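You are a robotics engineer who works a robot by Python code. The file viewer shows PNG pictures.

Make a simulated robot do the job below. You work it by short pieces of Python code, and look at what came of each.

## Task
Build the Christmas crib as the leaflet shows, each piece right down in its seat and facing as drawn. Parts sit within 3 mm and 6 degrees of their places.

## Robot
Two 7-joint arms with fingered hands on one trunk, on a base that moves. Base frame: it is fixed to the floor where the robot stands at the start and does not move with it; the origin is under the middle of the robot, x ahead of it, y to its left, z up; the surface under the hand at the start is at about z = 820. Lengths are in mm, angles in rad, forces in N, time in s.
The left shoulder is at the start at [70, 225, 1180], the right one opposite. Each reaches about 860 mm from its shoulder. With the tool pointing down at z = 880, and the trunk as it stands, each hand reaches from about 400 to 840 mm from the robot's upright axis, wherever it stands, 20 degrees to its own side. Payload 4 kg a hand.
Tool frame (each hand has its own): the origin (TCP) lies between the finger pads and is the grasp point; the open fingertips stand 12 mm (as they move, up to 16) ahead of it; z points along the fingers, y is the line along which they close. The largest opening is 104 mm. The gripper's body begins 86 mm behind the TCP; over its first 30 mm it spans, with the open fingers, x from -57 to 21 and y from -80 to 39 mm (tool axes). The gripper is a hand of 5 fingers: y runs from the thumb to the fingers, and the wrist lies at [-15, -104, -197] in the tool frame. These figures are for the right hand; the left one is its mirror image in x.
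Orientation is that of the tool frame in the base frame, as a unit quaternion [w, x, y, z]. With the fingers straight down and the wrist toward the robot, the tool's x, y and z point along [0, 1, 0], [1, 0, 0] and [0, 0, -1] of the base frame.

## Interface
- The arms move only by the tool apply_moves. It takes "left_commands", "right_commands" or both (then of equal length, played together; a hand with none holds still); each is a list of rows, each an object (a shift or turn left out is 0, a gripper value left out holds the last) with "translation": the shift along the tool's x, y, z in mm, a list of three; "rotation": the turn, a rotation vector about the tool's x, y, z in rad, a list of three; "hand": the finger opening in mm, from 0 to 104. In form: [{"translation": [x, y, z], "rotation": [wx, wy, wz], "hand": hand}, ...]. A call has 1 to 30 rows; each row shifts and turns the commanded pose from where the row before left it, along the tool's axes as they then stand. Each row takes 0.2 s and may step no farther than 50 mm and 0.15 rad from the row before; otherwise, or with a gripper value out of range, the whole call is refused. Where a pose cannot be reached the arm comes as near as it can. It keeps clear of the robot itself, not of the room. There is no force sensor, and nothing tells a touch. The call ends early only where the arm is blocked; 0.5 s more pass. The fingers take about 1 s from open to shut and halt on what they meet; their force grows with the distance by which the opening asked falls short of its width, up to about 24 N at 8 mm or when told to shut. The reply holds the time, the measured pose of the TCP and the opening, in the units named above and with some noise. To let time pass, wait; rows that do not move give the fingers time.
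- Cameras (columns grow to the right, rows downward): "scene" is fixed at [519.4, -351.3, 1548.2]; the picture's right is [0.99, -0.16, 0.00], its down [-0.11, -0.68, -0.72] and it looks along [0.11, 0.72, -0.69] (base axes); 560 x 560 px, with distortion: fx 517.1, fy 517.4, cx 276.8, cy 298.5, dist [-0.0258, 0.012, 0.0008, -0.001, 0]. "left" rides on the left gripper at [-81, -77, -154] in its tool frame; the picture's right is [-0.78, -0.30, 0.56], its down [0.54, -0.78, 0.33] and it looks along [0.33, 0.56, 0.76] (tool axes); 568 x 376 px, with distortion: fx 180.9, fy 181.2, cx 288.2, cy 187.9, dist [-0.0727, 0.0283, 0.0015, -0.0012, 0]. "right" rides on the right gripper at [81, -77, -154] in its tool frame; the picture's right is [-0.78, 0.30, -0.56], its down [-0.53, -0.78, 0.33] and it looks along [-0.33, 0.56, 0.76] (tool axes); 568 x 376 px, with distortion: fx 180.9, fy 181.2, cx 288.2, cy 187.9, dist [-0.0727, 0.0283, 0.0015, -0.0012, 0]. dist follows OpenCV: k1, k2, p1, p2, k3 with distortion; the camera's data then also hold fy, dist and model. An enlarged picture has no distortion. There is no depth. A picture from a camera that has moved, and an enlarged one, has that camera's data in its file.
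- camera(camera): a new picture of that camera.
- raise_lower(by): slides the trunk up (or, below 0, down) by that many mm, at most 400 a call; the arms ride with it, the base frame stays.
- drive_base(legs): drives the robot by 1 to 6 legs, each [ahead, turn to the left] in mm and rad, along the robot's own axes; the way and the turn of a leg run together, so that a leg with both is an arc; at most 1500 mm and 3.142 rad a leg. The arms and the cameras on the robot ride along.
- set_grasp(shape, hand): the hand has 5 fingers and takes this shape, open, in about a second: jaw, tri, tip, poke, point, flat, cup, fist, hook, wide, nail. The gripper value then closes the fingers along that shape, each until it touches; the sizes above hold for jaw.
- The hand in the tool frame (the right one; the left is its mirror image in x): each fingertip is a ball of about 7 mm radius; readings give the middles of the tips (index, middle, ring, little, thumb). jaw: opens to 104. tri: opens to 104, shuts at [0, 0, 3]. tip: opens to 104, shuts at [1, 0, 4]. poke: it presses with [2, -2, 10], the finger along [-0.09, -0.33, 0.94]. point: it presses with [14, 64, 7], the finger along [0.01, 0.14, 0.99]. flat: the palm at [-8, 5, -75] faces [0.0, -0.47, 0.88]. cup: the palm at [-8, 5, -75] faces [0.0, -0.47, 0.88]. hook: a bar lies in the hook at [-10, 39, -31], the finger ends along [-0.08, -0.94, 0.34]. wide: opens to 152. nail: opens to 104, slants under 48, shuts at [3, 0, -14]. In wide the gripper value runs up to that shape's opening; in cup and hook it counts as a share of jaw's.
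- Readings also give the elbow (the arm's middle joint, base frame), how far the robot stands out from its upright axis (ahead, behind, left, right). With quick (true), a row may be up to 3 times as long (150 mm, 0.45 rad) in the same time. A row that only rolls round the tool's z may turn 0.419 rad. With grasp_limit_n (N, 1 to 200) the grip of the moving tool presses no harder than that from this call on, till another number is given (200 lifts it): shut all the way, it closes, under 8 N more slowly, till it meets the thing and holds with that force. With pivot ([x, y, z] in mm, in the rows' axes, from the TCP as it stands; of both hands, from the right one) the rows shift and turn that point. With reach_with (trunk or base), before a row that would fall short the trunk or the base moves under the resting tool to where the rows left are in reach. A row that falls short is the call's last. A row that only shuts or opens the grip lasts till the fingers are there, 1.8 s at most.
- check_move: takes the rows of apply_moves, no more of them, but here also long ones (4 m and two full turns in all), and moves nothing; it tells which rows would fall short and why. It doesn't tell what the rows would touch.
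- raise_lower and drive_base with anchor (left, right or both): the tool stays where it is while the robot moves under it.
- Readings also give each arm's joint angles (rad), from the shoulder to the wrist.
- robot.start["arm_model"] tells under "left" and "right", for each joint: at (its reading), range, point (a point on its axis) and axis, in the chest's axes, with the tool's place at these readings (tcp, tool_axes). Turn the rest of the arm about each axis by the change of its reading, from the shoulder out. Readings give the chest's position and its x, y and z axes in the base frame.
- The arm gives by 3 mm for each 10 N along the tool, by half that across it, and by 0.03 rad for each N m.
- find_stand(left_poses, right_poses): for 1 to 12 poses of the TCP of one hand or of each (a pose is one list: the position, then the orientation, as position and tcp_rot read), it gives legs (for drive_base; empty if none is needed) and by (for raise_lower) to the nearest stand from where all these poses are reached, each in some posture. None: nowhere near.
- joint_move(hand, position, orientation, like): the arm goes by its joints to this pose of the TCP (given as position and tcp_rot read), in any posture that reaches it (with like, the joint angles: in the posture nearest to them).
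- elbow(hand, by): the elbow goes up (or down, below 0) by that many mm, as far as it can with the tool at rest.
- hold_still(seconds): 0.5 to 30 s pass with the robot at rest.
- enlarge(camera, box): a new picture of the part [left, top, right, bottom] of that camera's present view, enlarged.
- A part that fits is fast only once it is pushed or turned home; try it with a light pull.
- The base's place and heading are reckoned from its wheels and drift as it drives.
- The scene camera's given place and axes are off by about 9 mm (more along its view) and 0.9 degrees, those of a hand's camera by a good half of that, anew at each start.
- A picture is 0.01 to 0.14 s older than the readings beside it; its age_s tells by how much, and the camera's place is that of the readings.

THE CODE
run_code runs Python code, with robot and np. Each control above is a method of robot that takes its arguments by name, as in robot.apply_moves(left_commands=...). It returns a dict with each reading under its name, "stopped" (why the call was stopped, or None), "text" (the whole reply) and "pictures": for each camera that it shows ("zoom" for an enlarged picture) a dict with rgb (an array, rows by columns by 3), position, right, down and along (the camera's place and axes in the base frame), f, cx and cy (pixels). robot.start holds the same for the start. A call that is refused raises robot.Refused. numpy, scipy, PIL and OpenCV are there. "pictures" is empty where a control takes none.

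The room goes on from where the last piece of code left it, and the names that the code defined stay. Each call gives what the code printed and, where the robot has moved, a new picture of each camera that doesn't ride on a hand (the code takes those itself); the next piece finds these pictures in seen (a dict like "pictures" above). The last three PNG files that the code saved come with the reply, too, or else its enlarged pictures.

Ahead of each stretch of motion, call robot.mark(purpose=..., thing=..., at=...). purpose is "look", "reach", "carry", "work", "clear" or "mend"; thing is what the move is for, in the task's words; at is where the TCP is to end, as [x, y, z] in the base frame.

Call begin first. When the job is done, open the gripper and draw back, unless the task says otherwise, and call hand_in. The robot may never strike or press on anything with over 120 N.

Request:
begin()

```text
The code runs in /workdir/runs/start0.
clock: 0.0
left_position: [404.6, 487.8, 1169.3]
left_tcp_rot: [0.0, 0.707, 0.707, 0.0]
left_width: 103.7
left_shape: jaw
left_fingertips: [[-5.9, 57.8, 3.5], [10.8, 59.2, 4.4], [27.9, 59.9, 0.0], [43.3, 56.8, -19.3], [-0.4, -59.0, 1.5]]
left_joint angles: [0.084, 1.421, 0.698, 1.895, 1.492, -1.735, 0.23]
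left_elbow: [89.6, 551.8, 1145.9]
right_position: [507.4, 36.0, 1065.7]
right_tcp_rot: [0.0, 0.707, 0.707, 0.0]
right_width: 103.5
right_shape: jaw
right_fingertips: [[6.0, 58.3, 3.1], [-10.4, 59.2, 3.7], [-28.5, 58.9, -0.3], [-43.6, 56.9, -19.6], [-0.1, -58.8, 2.4]]
right_joint angles: [1.545, 0.22, -1.285, 1.833, -2.19, 1.819, -1.707]
right_elbow: [397.7, -277.2, 1176.8]
trunk travel left (down, up): [-675.0, 265.0]
robot x, y, heading: [0.9, 1.3, 0.002]
stands out: [584.0, 270.0, 616.0, 340.0]
chest position: [1.0, 0.3, 1178.3]
chest axes: [[1.0, 0.0, -0.0002], [0.0, 1.0, -0.0002], [0.0002, 0.0002, 1.0]]
at 0 s; pictures: scene
```

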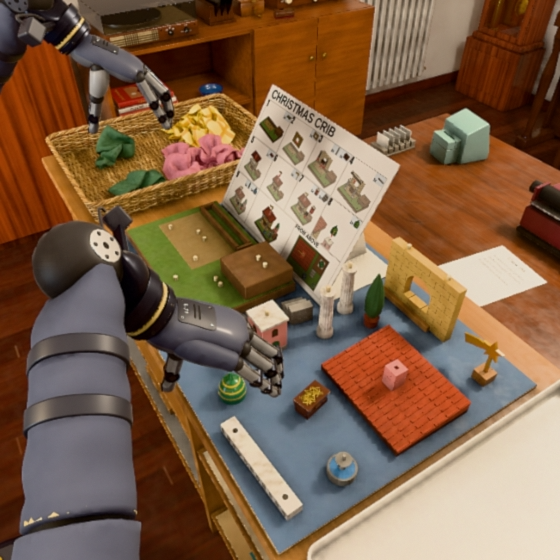

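```python
from PIL import Image
print(robot.start.keys())
print(robot.start['text'] if 'text' in robot.start else '')
def save(p,name,scale=1):
    im=Image.fromarray(np.asarray(p['rgb']).astype('uint8'))
    if scale!=1: im=im.resize((int(im.width*scale),int(im.height*scale)),Image.LANCZOS)
    im.save(name)
r=robot.enlarge(camera='scene',box=[215,80,405,300])
print(r['text'])
p=r['pictures']['zoom']; print(p['rgb'].shape, {k:v for k,v in p.items() if k!='rgb'})
save(p,'a.png',1.5)
r=robot.camera(camera='left'); save(r['pictures']['left'],'l.png',2)
r=robot.camera(camera='right'); save(r['pictures']['right'],'r.png',2)
```

```text
dict_keys(['stopped', 'text', 'clock', 'left_position', 'left_tcp_rot', 'left_width', 'left_shape', 'left_fingertips', 'left_joint angles', 'left_elbow', 'right_position', 'right_tcp_rot', 'right_width', 'right_shape', 'right_fingertips', 'right_joint angles', 'right_elbow', 'trunk travel left (down, up)', 'robot x, y, heading', 'stands out', 'chest position', 'chest axes', 'pictures', 'arm_model'])
clock: 0.0
left_position: [404.6, 487.8, 1169.3]
left_tcp_rot: [0.0, 0.707, 0.707, 0.0]
left_width: 103.7
left_shape: jaw
left_fingertips: [[-5.9, 57.8, 3.5], [10.8, 59.2, 4.4], [27.9, 59.9, 0.0], [43.3, 56.8, -19.3], [-0.4, -59.0, 1.5]]
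left_joint angles: [0.084, 1.421, 0.698, 1.895, 1.492, -1.735, 0.23]
left_elbow: [89.6, 551.8, 1145.9]
right_position: [507.4, 36.0, 1065.7]
right_tcp_rot: [0.0, 0.707, 0.707, 0.0]
right_width: 103.5
right_shape: jaw
right_fingertips: [[6.0, 58.3, 3.1], [-10.4, 59.2, 3.7], [-28.5, 58.9, -0.3], [-43.6, 56.9, -19.6], [-0.1, -58.8, 2.4]]
right_joint angles: [1.545, 0.22, -1.285, 1.833, -2.19, 1.819, -1.707]
right_elbow: [397.7, -277.2, 1176.8]
trunk travel left (down, up): [-675.0, 265.0]
robot x, y, heading: [0.9, 1.3, 0.002]
stands out: [584.0, 270.0, 616.0, 340.0]
chest position: [1.0, 0.3, 1178.3]
chest axes: [[1.0, 0.0, -0.0002], [0.0, 1.0, -0.0002], [0.0002, 0.0002, 1.0]]
2.53 times; it has an f, cx and cy of its own
(560, 560, 3) {'position': array([ 519.4, -351.3, 1548.2]), 'right': array([ 0.9875, -0.1579,  0.    ]), 'down': array([-0.1088, -0.6801, -0.725 ]), 'along': array([ 0.1145,  0.7159, -0.6888]), 'f': 1307.7, 'cx': 194.9, 'cy': 556.2, 'age_s': 0.084}
at 0 s; pictures: a.png, l.png, r.png
```

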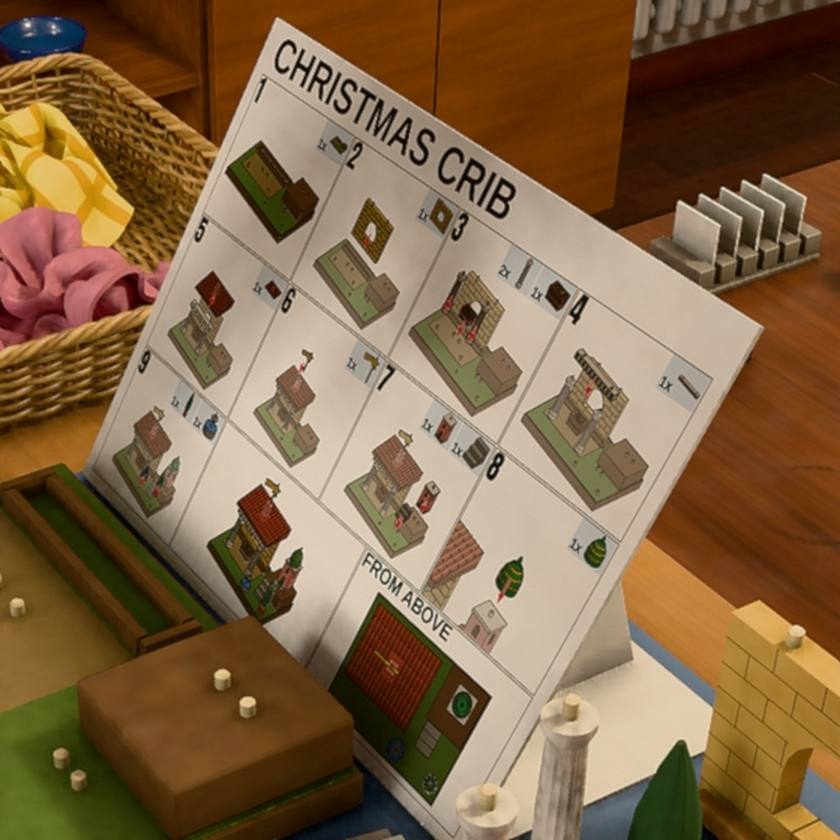

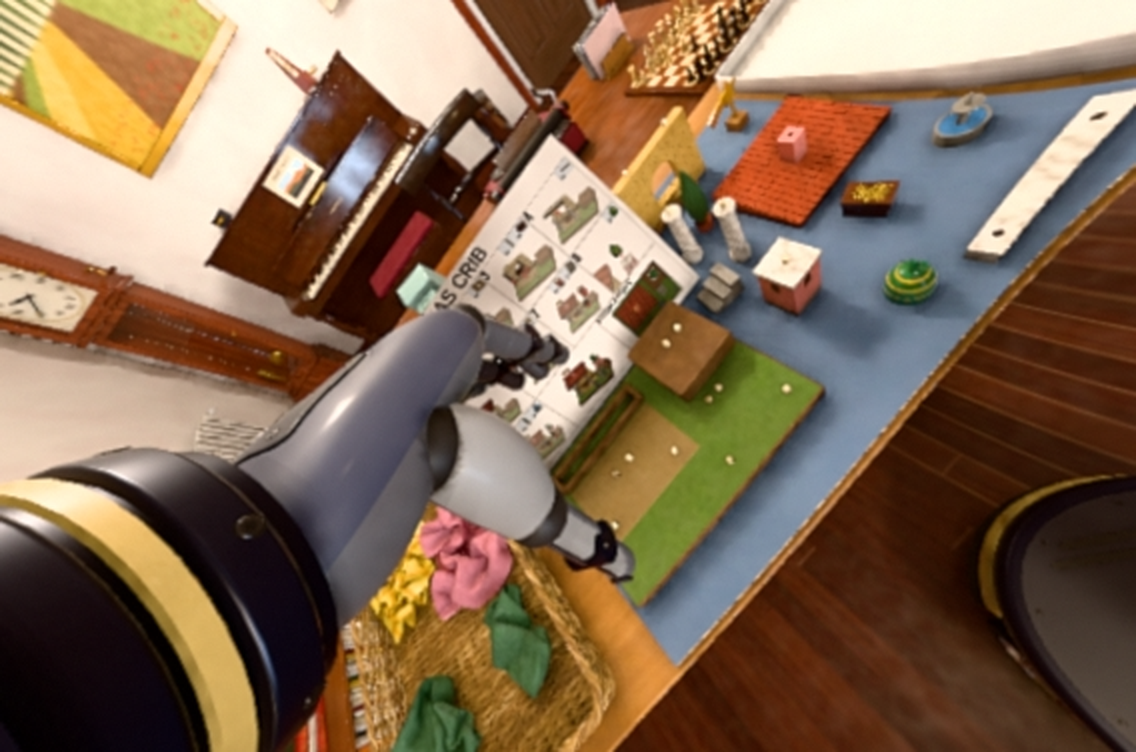

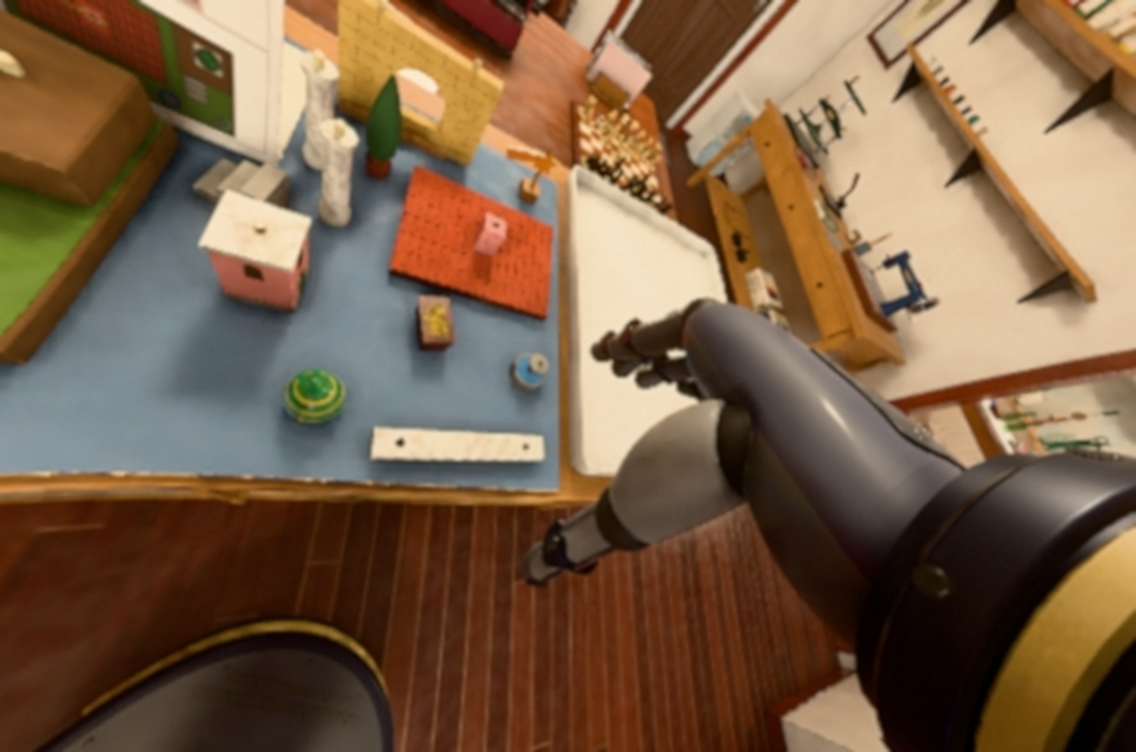

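```python
import cv2, pickle
def zoom(cam,box):
    r=robot.enlarge(camera=cam,box=[float(b) for b in box]); return r['pictures']['zoom']
def ray(p,uv):
    u,v=uv
    if 'dist' in p and p.get('dist') is not None:
        K=np.array([[p['f'],0,p['cx']],[0,p.get('fy',p['f']),p['cy']],[0,0,1.]])
        x,y=cv2.undistortPointsIter(np.array([[[u,v]]],float),K,np.array(p['dist'],float),None,None,(3,50,1e-10))[0,0]
    else:
        x=(u-p['cx'])/p['f']; y=(v-p['cy'])/p['f']
    d=x*np.array(p['right'])+y*np.array(p['down'])+np.array(p['along'])
    return np.array(p['position'],float), d/np.linalg.norm(d)
def proj(p,X):
    X=np.atleast_2d(np.array(X,float))-np.array(p['position'])
    c=np.stack([X@np.array(p['right']),X@np.array(p['down']),X@np.array(p['along'])],1)
    x=c[:,0]/c[:,2]; y=c[:,1]/c[:,2]
    if 'dist' in p and p.get('dist') is not None:
        k1,k2,p1,p2,k3=p['dist']; r2=x*x+y*y; s=1+k1*r2+k2*r2*r2+k3*r2**3
        x,y=x*s+2*p1*x*y+p2*(r2+2*x*x), y*s+p1*(r2+2*y*y)+2*p2*x*y
    return np.stack([p['f']*x+p['cx'],p.get('fy',p['f'])*y+p['cy']],1)
def onz(p,uv,z):
    o,d=ray(p,uv); return o+d*(z-o[2])/d[2]
def tri(*obs):
    A=np.zeros((3,3));b=np.zeros(3); rs=[]
    for p,uv in obs:
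        o,d=ray(p,uv); M=np.eye(3)-np.outer(d,d); A+=M; b+=M@o; rs.append((o,M))
    X=np.linalg.solve(A,b); return X,[round(float(np.linalg.norm(M@(X-o))),2) for o,M in rs]
S0=robot.camera(camera='scene')['pictures']['scene']
L0=robot.camera(camera='left')['pictures']['left']
R0=robot.camera(camera='right')['pictures']['right']
for q in (S0,L0,R0): print({k:v for k,v in q.items() if k!='rgb'})
# mosaic at 6x of the leaflet
zs=[]
for x0 in (215,270,320):
    for y0 in (80,150,215):
        zs.append(zoom('scene',[x0,y0,x0+92,y0+92]))
corn=np.array([[276,18],[764,327],[465,850],[83,475]])/1.5
# rectify using rays
o=np.array(p['position'])
ds=[ray(p,c)[1] for c in corn]
from scipy.optimize import least_squares
def f(t):
    P=[o+d*k for d,k in zip(ds,t)]
    return np.r_[P[0]+P[2]-P[1]-P[3], P[3][2]-822]
t=least_squares(f,[900]*4).x
LP=[o+d*k for d,k in zip(ds,t)]
print(np.round(LP), np.linalg.norm(LP[1]-LP[0]), np.linalg.norm(LP[3]-LP[0]))
def rectify(zs,P0,ex,ey,W,H):
    g=np.stack(np.meshgrid(np.arange(W)/W,np.arange(H)/H),-1).reshape(-1,2)
    X=P0+g[:,:1]*ex+g[:,1:]*ey
    acc=np.zeros((H,W,3));w=np.zeros((H,W,1))
    for z in zs:
        uv=proj(z,X).reshape(H,W,2).astype('float32')
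        h_,w_=z['rgb'].shape[:2]
        m=((uv[...,0]>2)&(uv[...,0]<w_-3)&(uv[...,1]>2)&(uv[...,1]<h_-3))[...,None]
        acc+=cv2.remap(np.asarray(z['rgb']).astype('uint8'),uv[...,0],uv[...,1],cv2.INTER_CUBIC)*m; w+=m
    return (acc/np.maximum(w,1)).astype('uint8')
LF=rectify(zs,LP[0],LP[1]-LP[0],LP[3]-LP[0],2000,1900)
Image.fromarray(LF[150:760]).save('a.png')
Image.fromarray(LF[720:1330]).save('b.png')
Image.fromarray(LF[1280:1900]).save('c.png')
```

```text
{'position': array([ 519.4, -351.3, 1548.2]), 'right': array([ 0.9875, -0.1579,  0.    ]), 'down': array([-0.1088, -0.6801, -0.725 ]), 'along': array([ 0.1145,  0.7159, -0.6888]), 'f': 517.1, 'cx': 276.8, 'cy': 298.5, 'fy': 517.4, 'dist': array([-0.0258,  0.012 ,  0.0008, -0.001 ,  0.    ]), 'model': 'radial', 'age_s': 0.084}
{'position': array([ 327.9,  405.9, 1321.9]), 'right': array([-0.2968, -0.7758, -0.5568]), 'down': array([-0.7767,  0.5353, -0.3318]), 'along': array([ 0.5555,  0.334 , -0.7615]), 'f': 180.9, 'cx': 288.2, 'cy': 187.9, 'fy': 181.2, 'dist': array([-0.0727,  0.0283,  0.0015, -0.0012,  0.    ]), 'model': 'radial', 'age_s': 0.045}
{'position': array([ 430.7,  116. , 1220.2]), 'right': array([ 0.2959, -0.7754,  0.5578]), 'down': array([-0.7758, -0.5358, -0.3333]), 'along': array([ 0.5573, -0.3341, -0.7601]), 'f': 180.9, 'cx': 288.2, 'cy': 187.9, 'fy': 181.2, 'dist': array([-0.0727,  0.0283,  0.0015, -0.0012,  0.    ]), 'model': 'radial', 'age_s': 0.029}
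[[ 697.  821. 1095.]
 [ 872.  441. 1083.]
 [ 732.  388.  811.]
 [ 557.  768.  822.]] 418.5444927769457 310.717185674808
at 0 s; pictures: a.png, b.png, c.png
```

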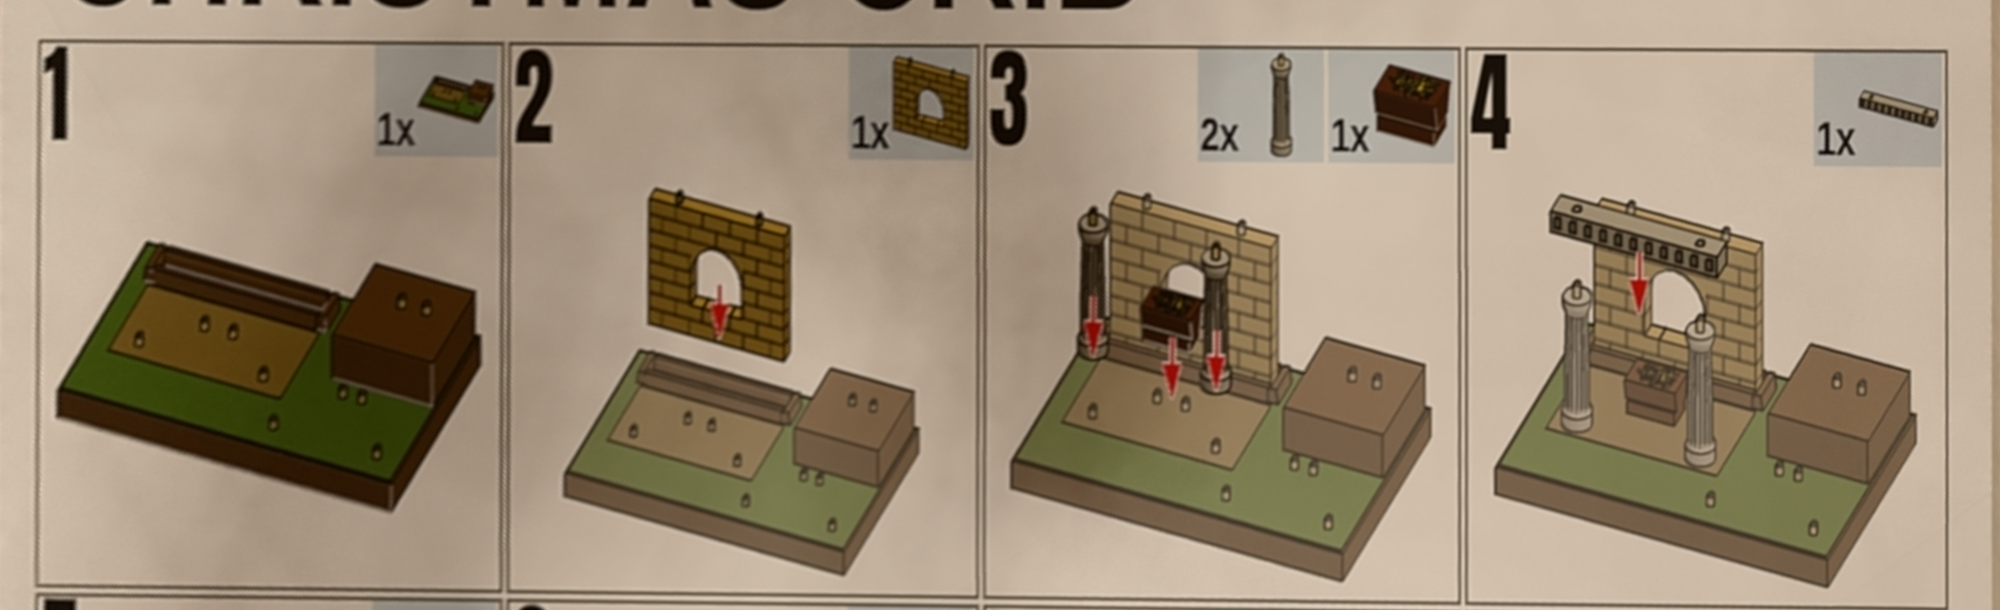

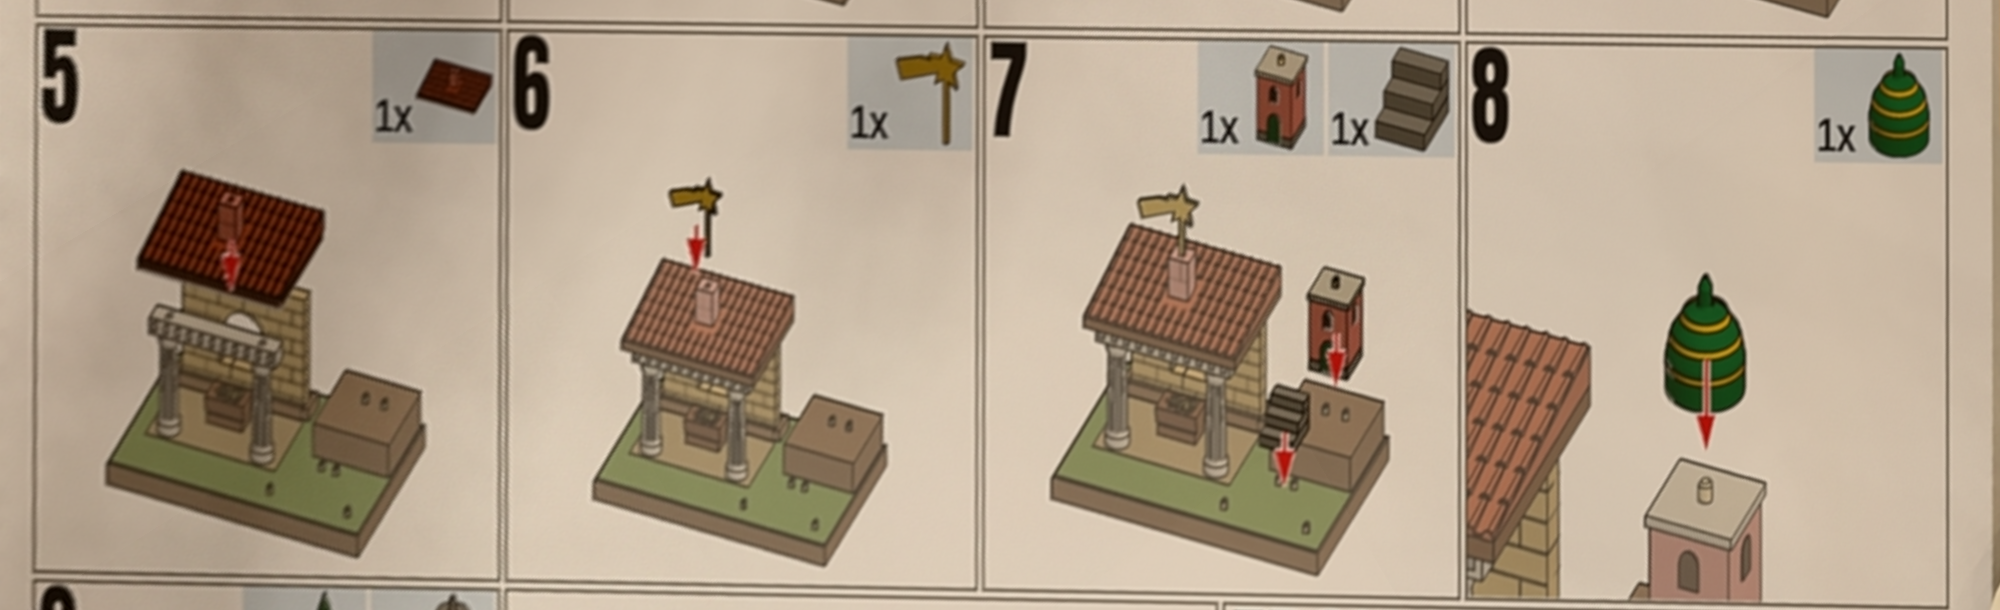

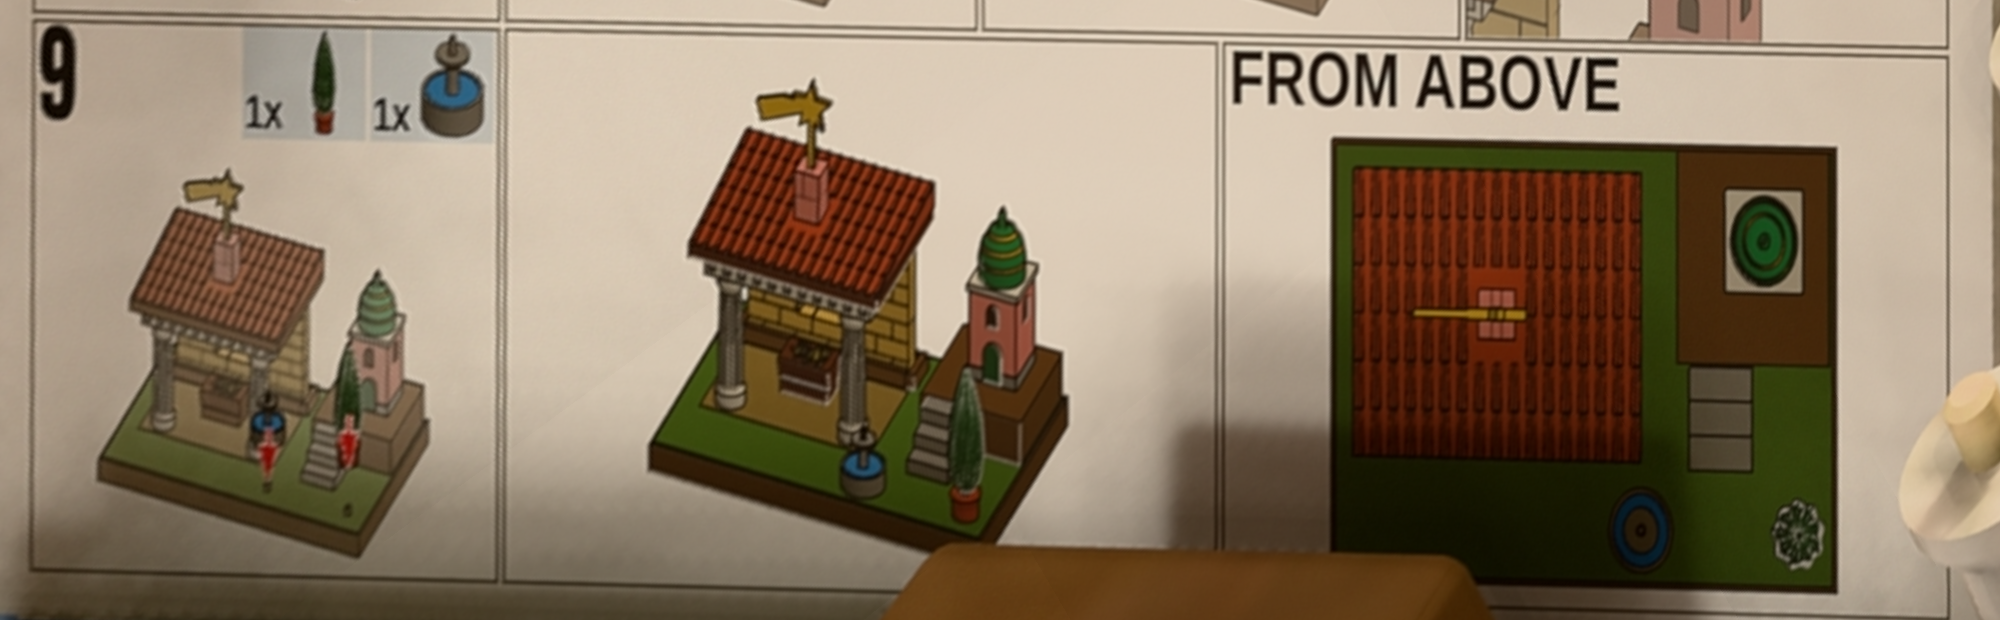

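```python
LF=rectify(zs,LP[0],LP[1]-LP[0],LP[3]-LP[0],4200,3060)
Image.fromarray(LF[280:1220,1050:2600]).save('a.png')
Image.fromarray(LF[280:1220,2600:4150]).save('b.png')
Image.fromarray(LF[2080:3060,1200:2600]).save('c.png')
```

```text
at 0 s; pictures: a.png, b.png, c.png
```

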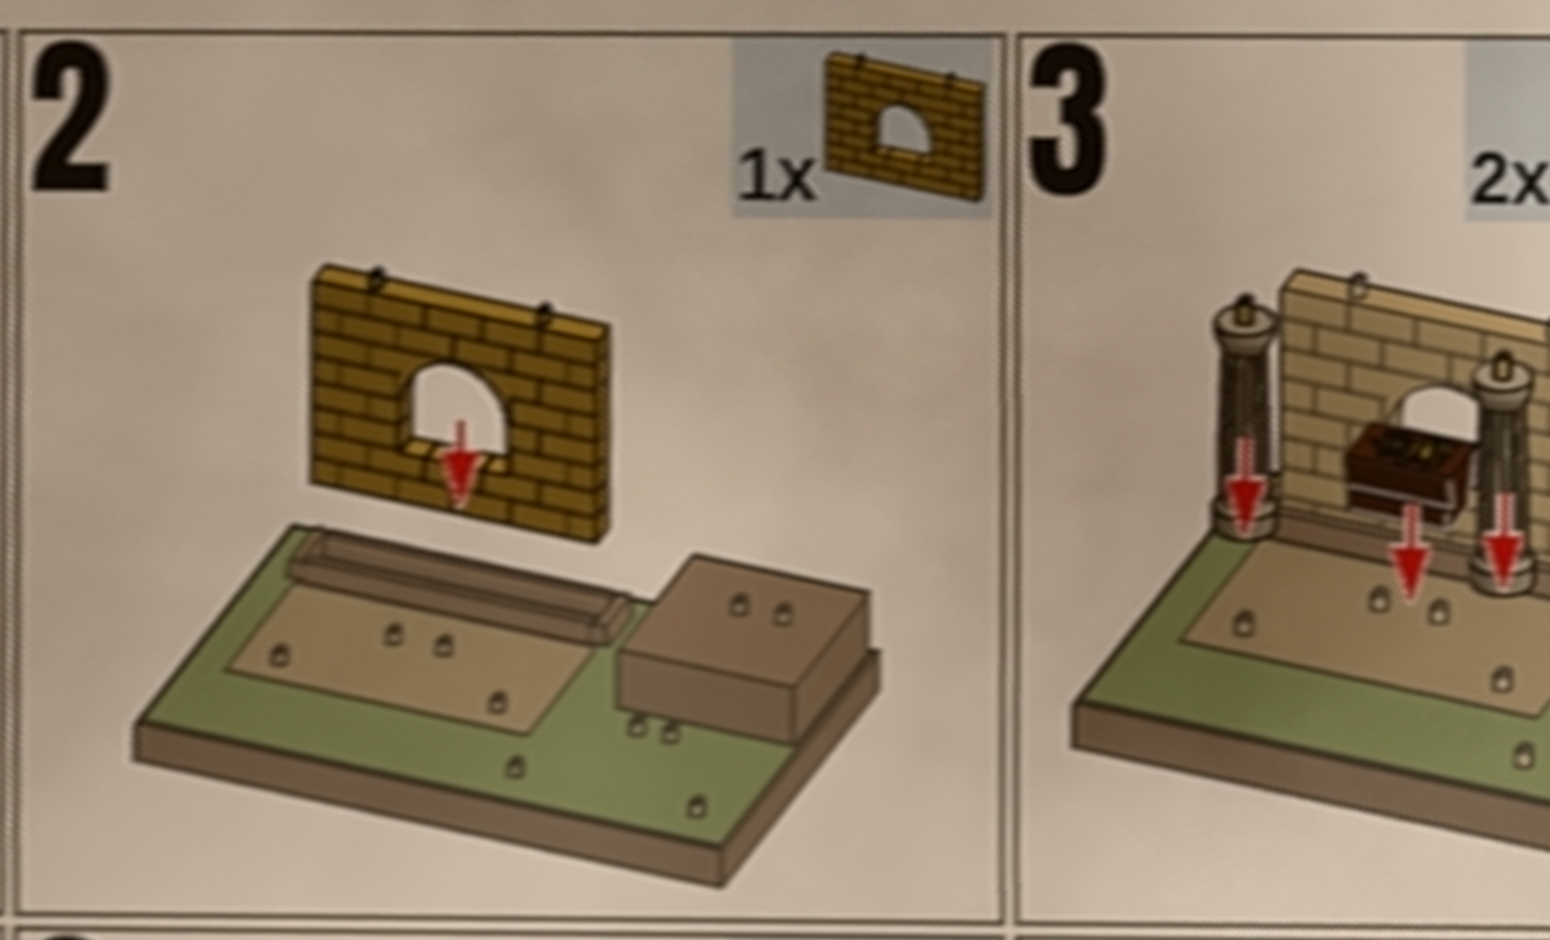

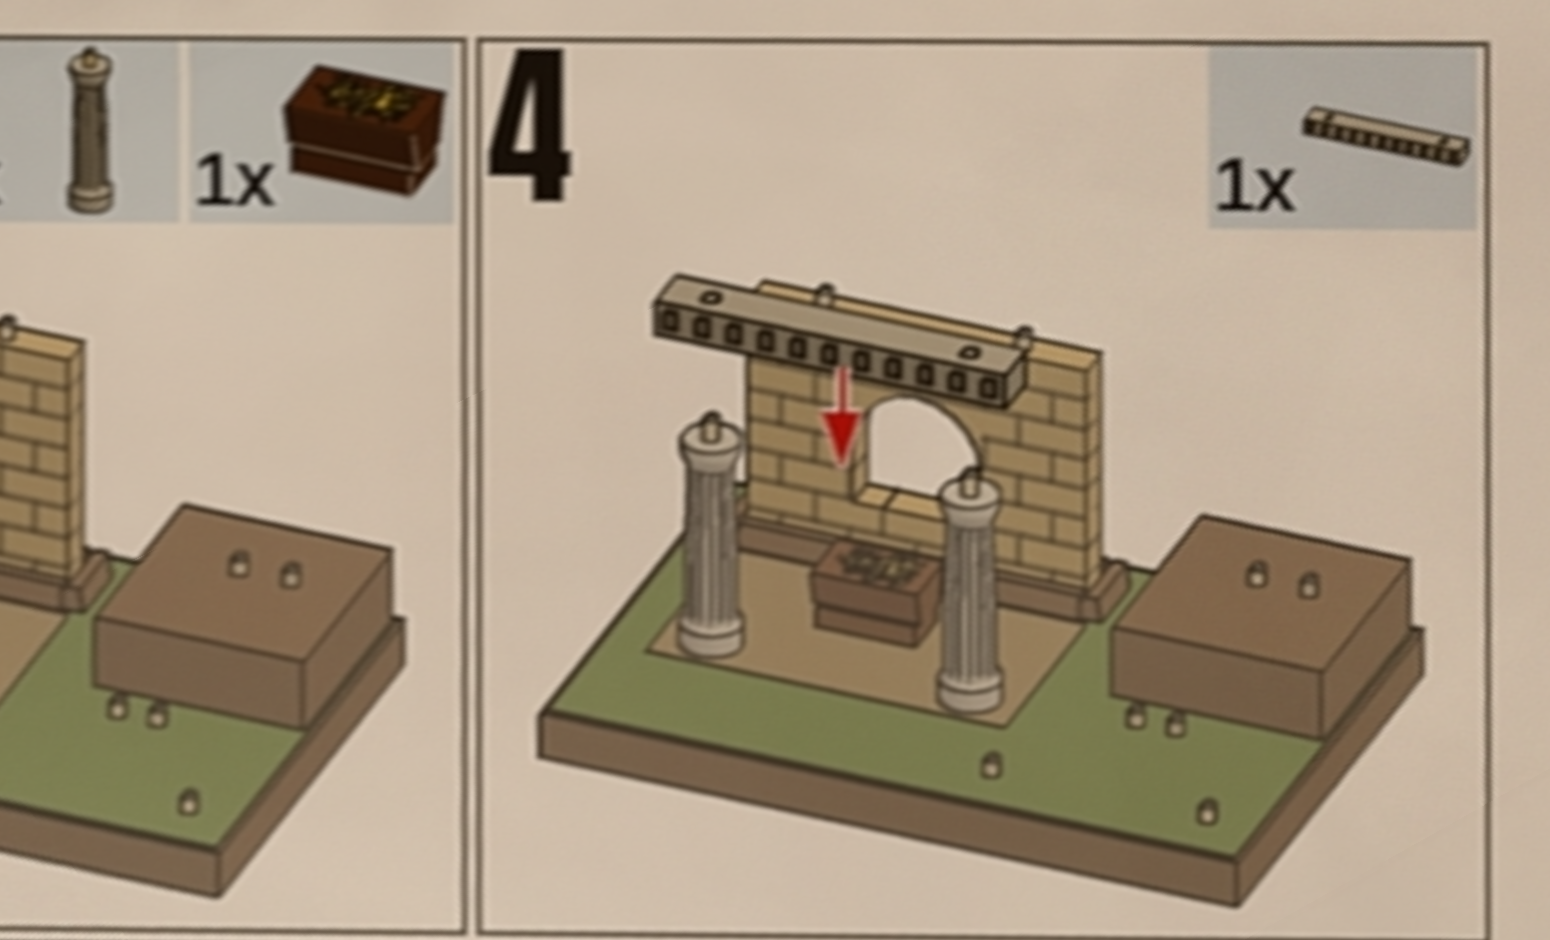

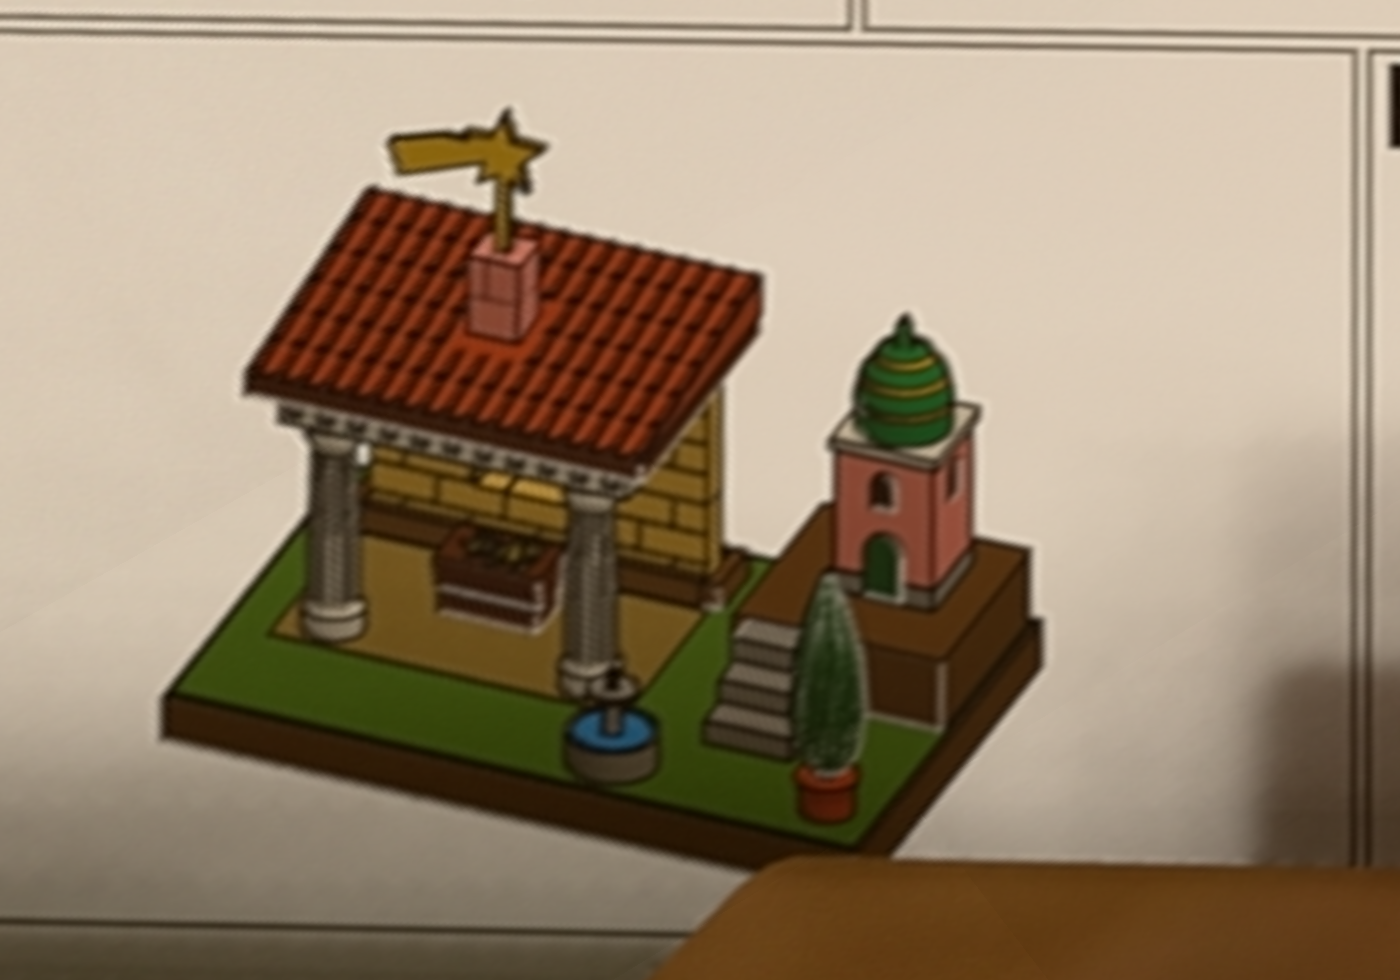

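```python
Z1=zoom('scene',[125,180,305,360]); save(Z1,'a.png',2)
Z2=zoom('scene',[235,240,395,400]); save(Z2,'b.png',2)
Z3=zoom('scene',[360,230,520,390]); save(Z3,'c.png',2)
```

```text
at 0 s; pictures: a.png, b.png, c.png
```

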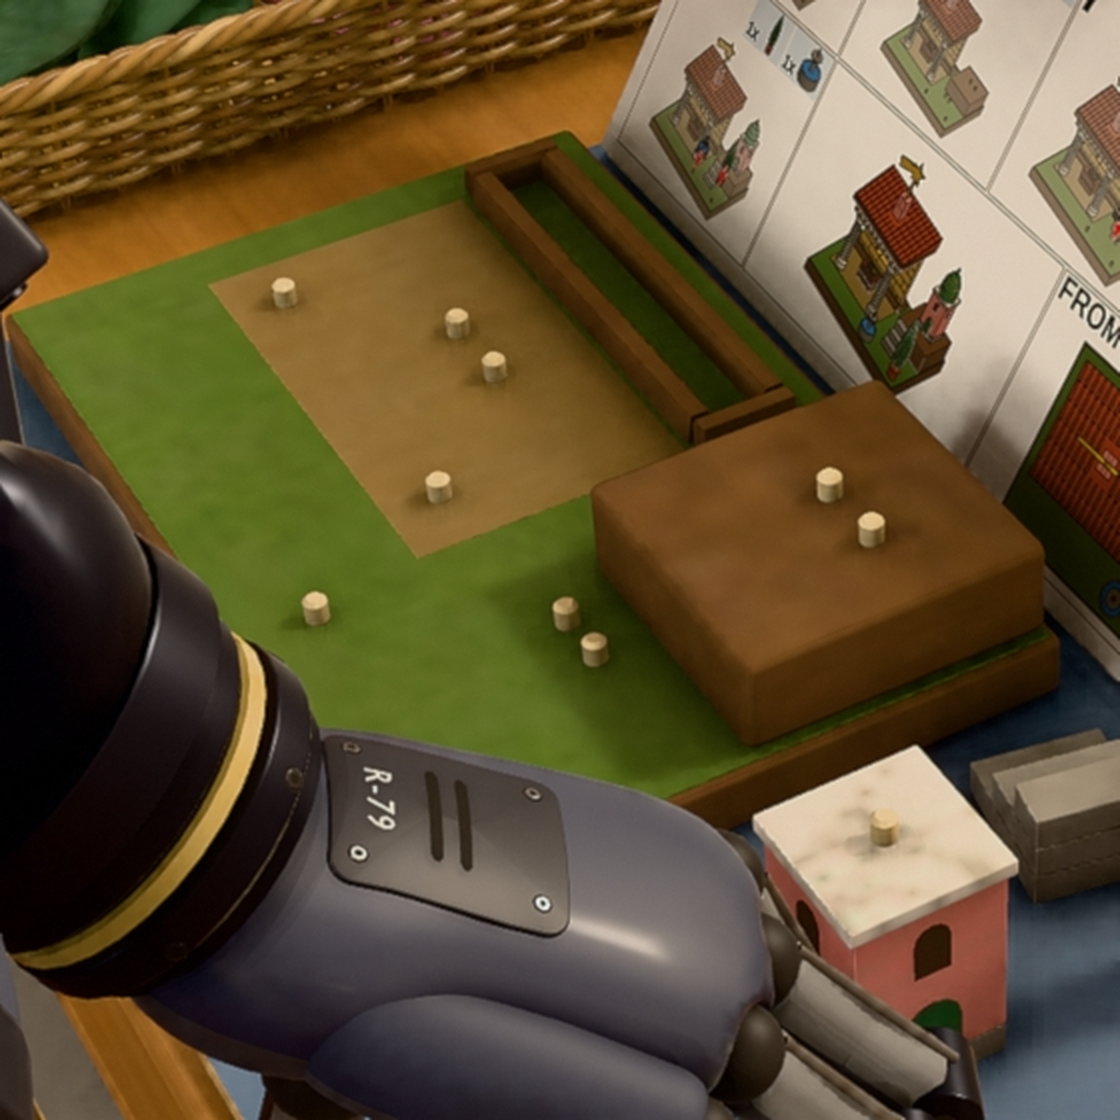

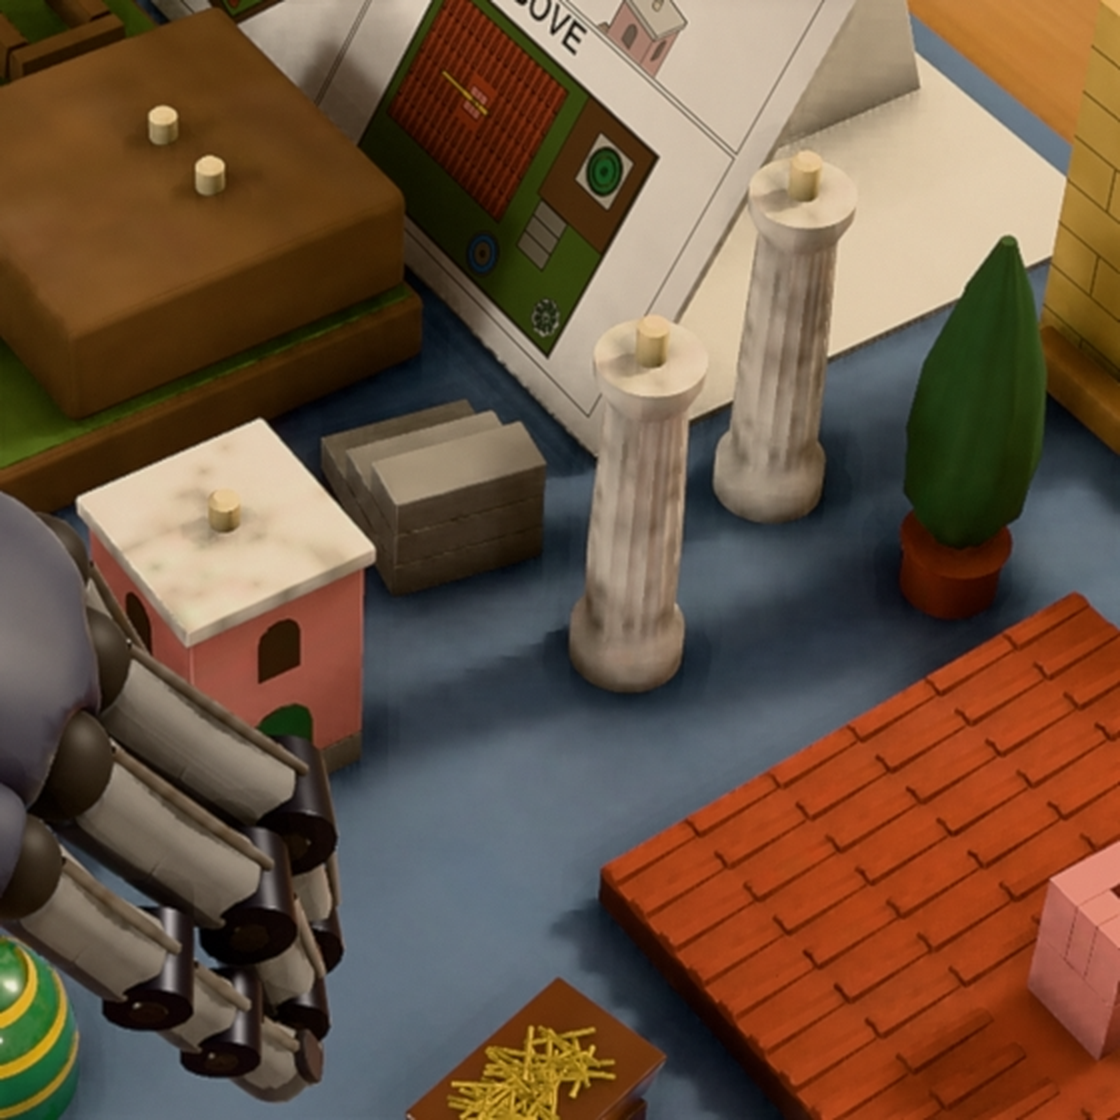

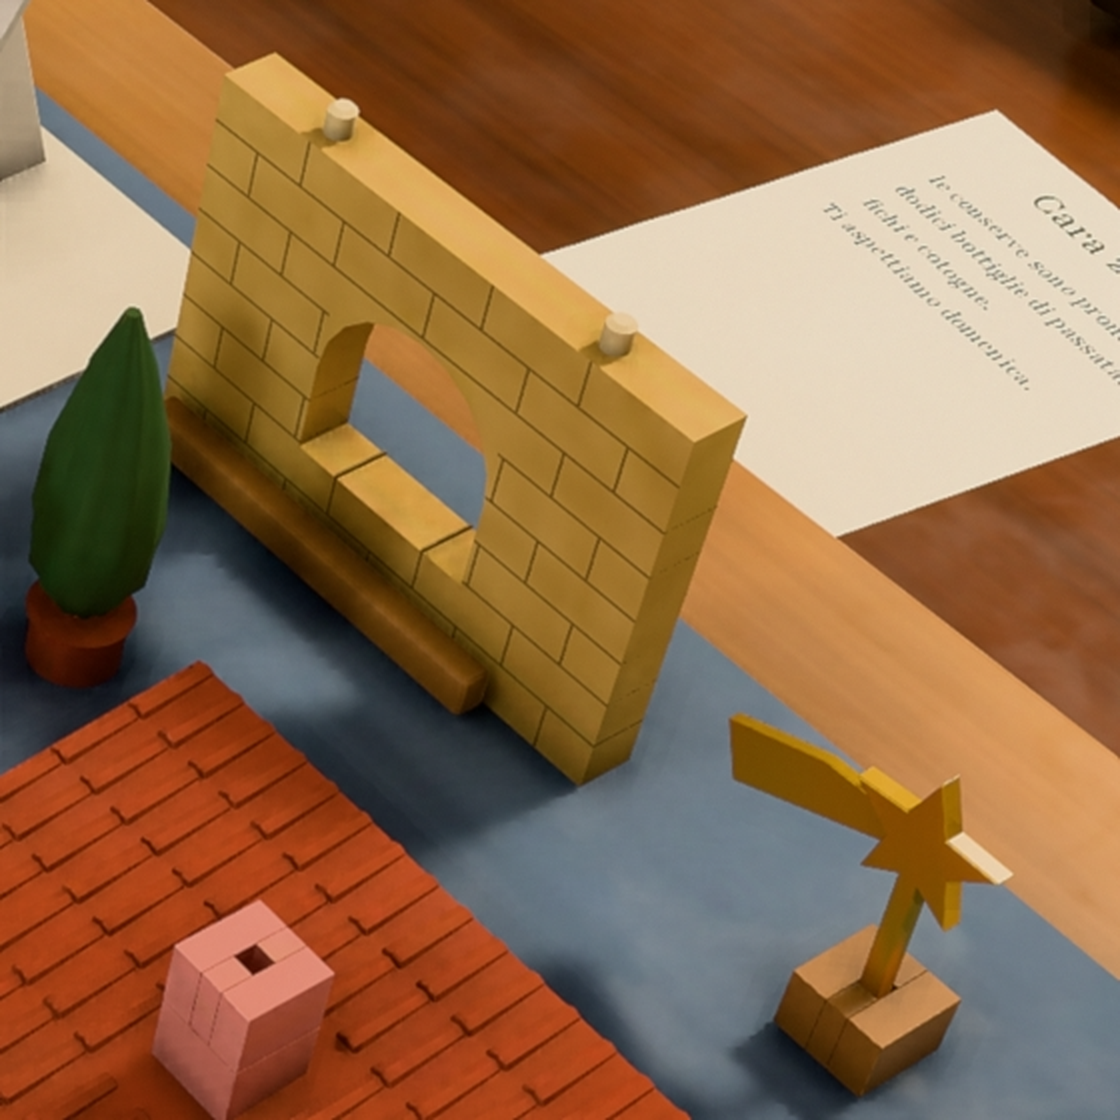

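```python
Z4=zoom('scene',[205,360,375,530]); save(Z4,'a.png',2)
Z5=zoom('scene',[310,310,480,480]); save(Z5,'b.png',2)
ZR1=zoom('right',[80,0,300,250]); save(ZR1,'c.png',2.5)
print(ZR1['rgb'].shape)
```

```text
(377, 568, 3)
at 0 s; pictures: a.png, b.png, c.png
```

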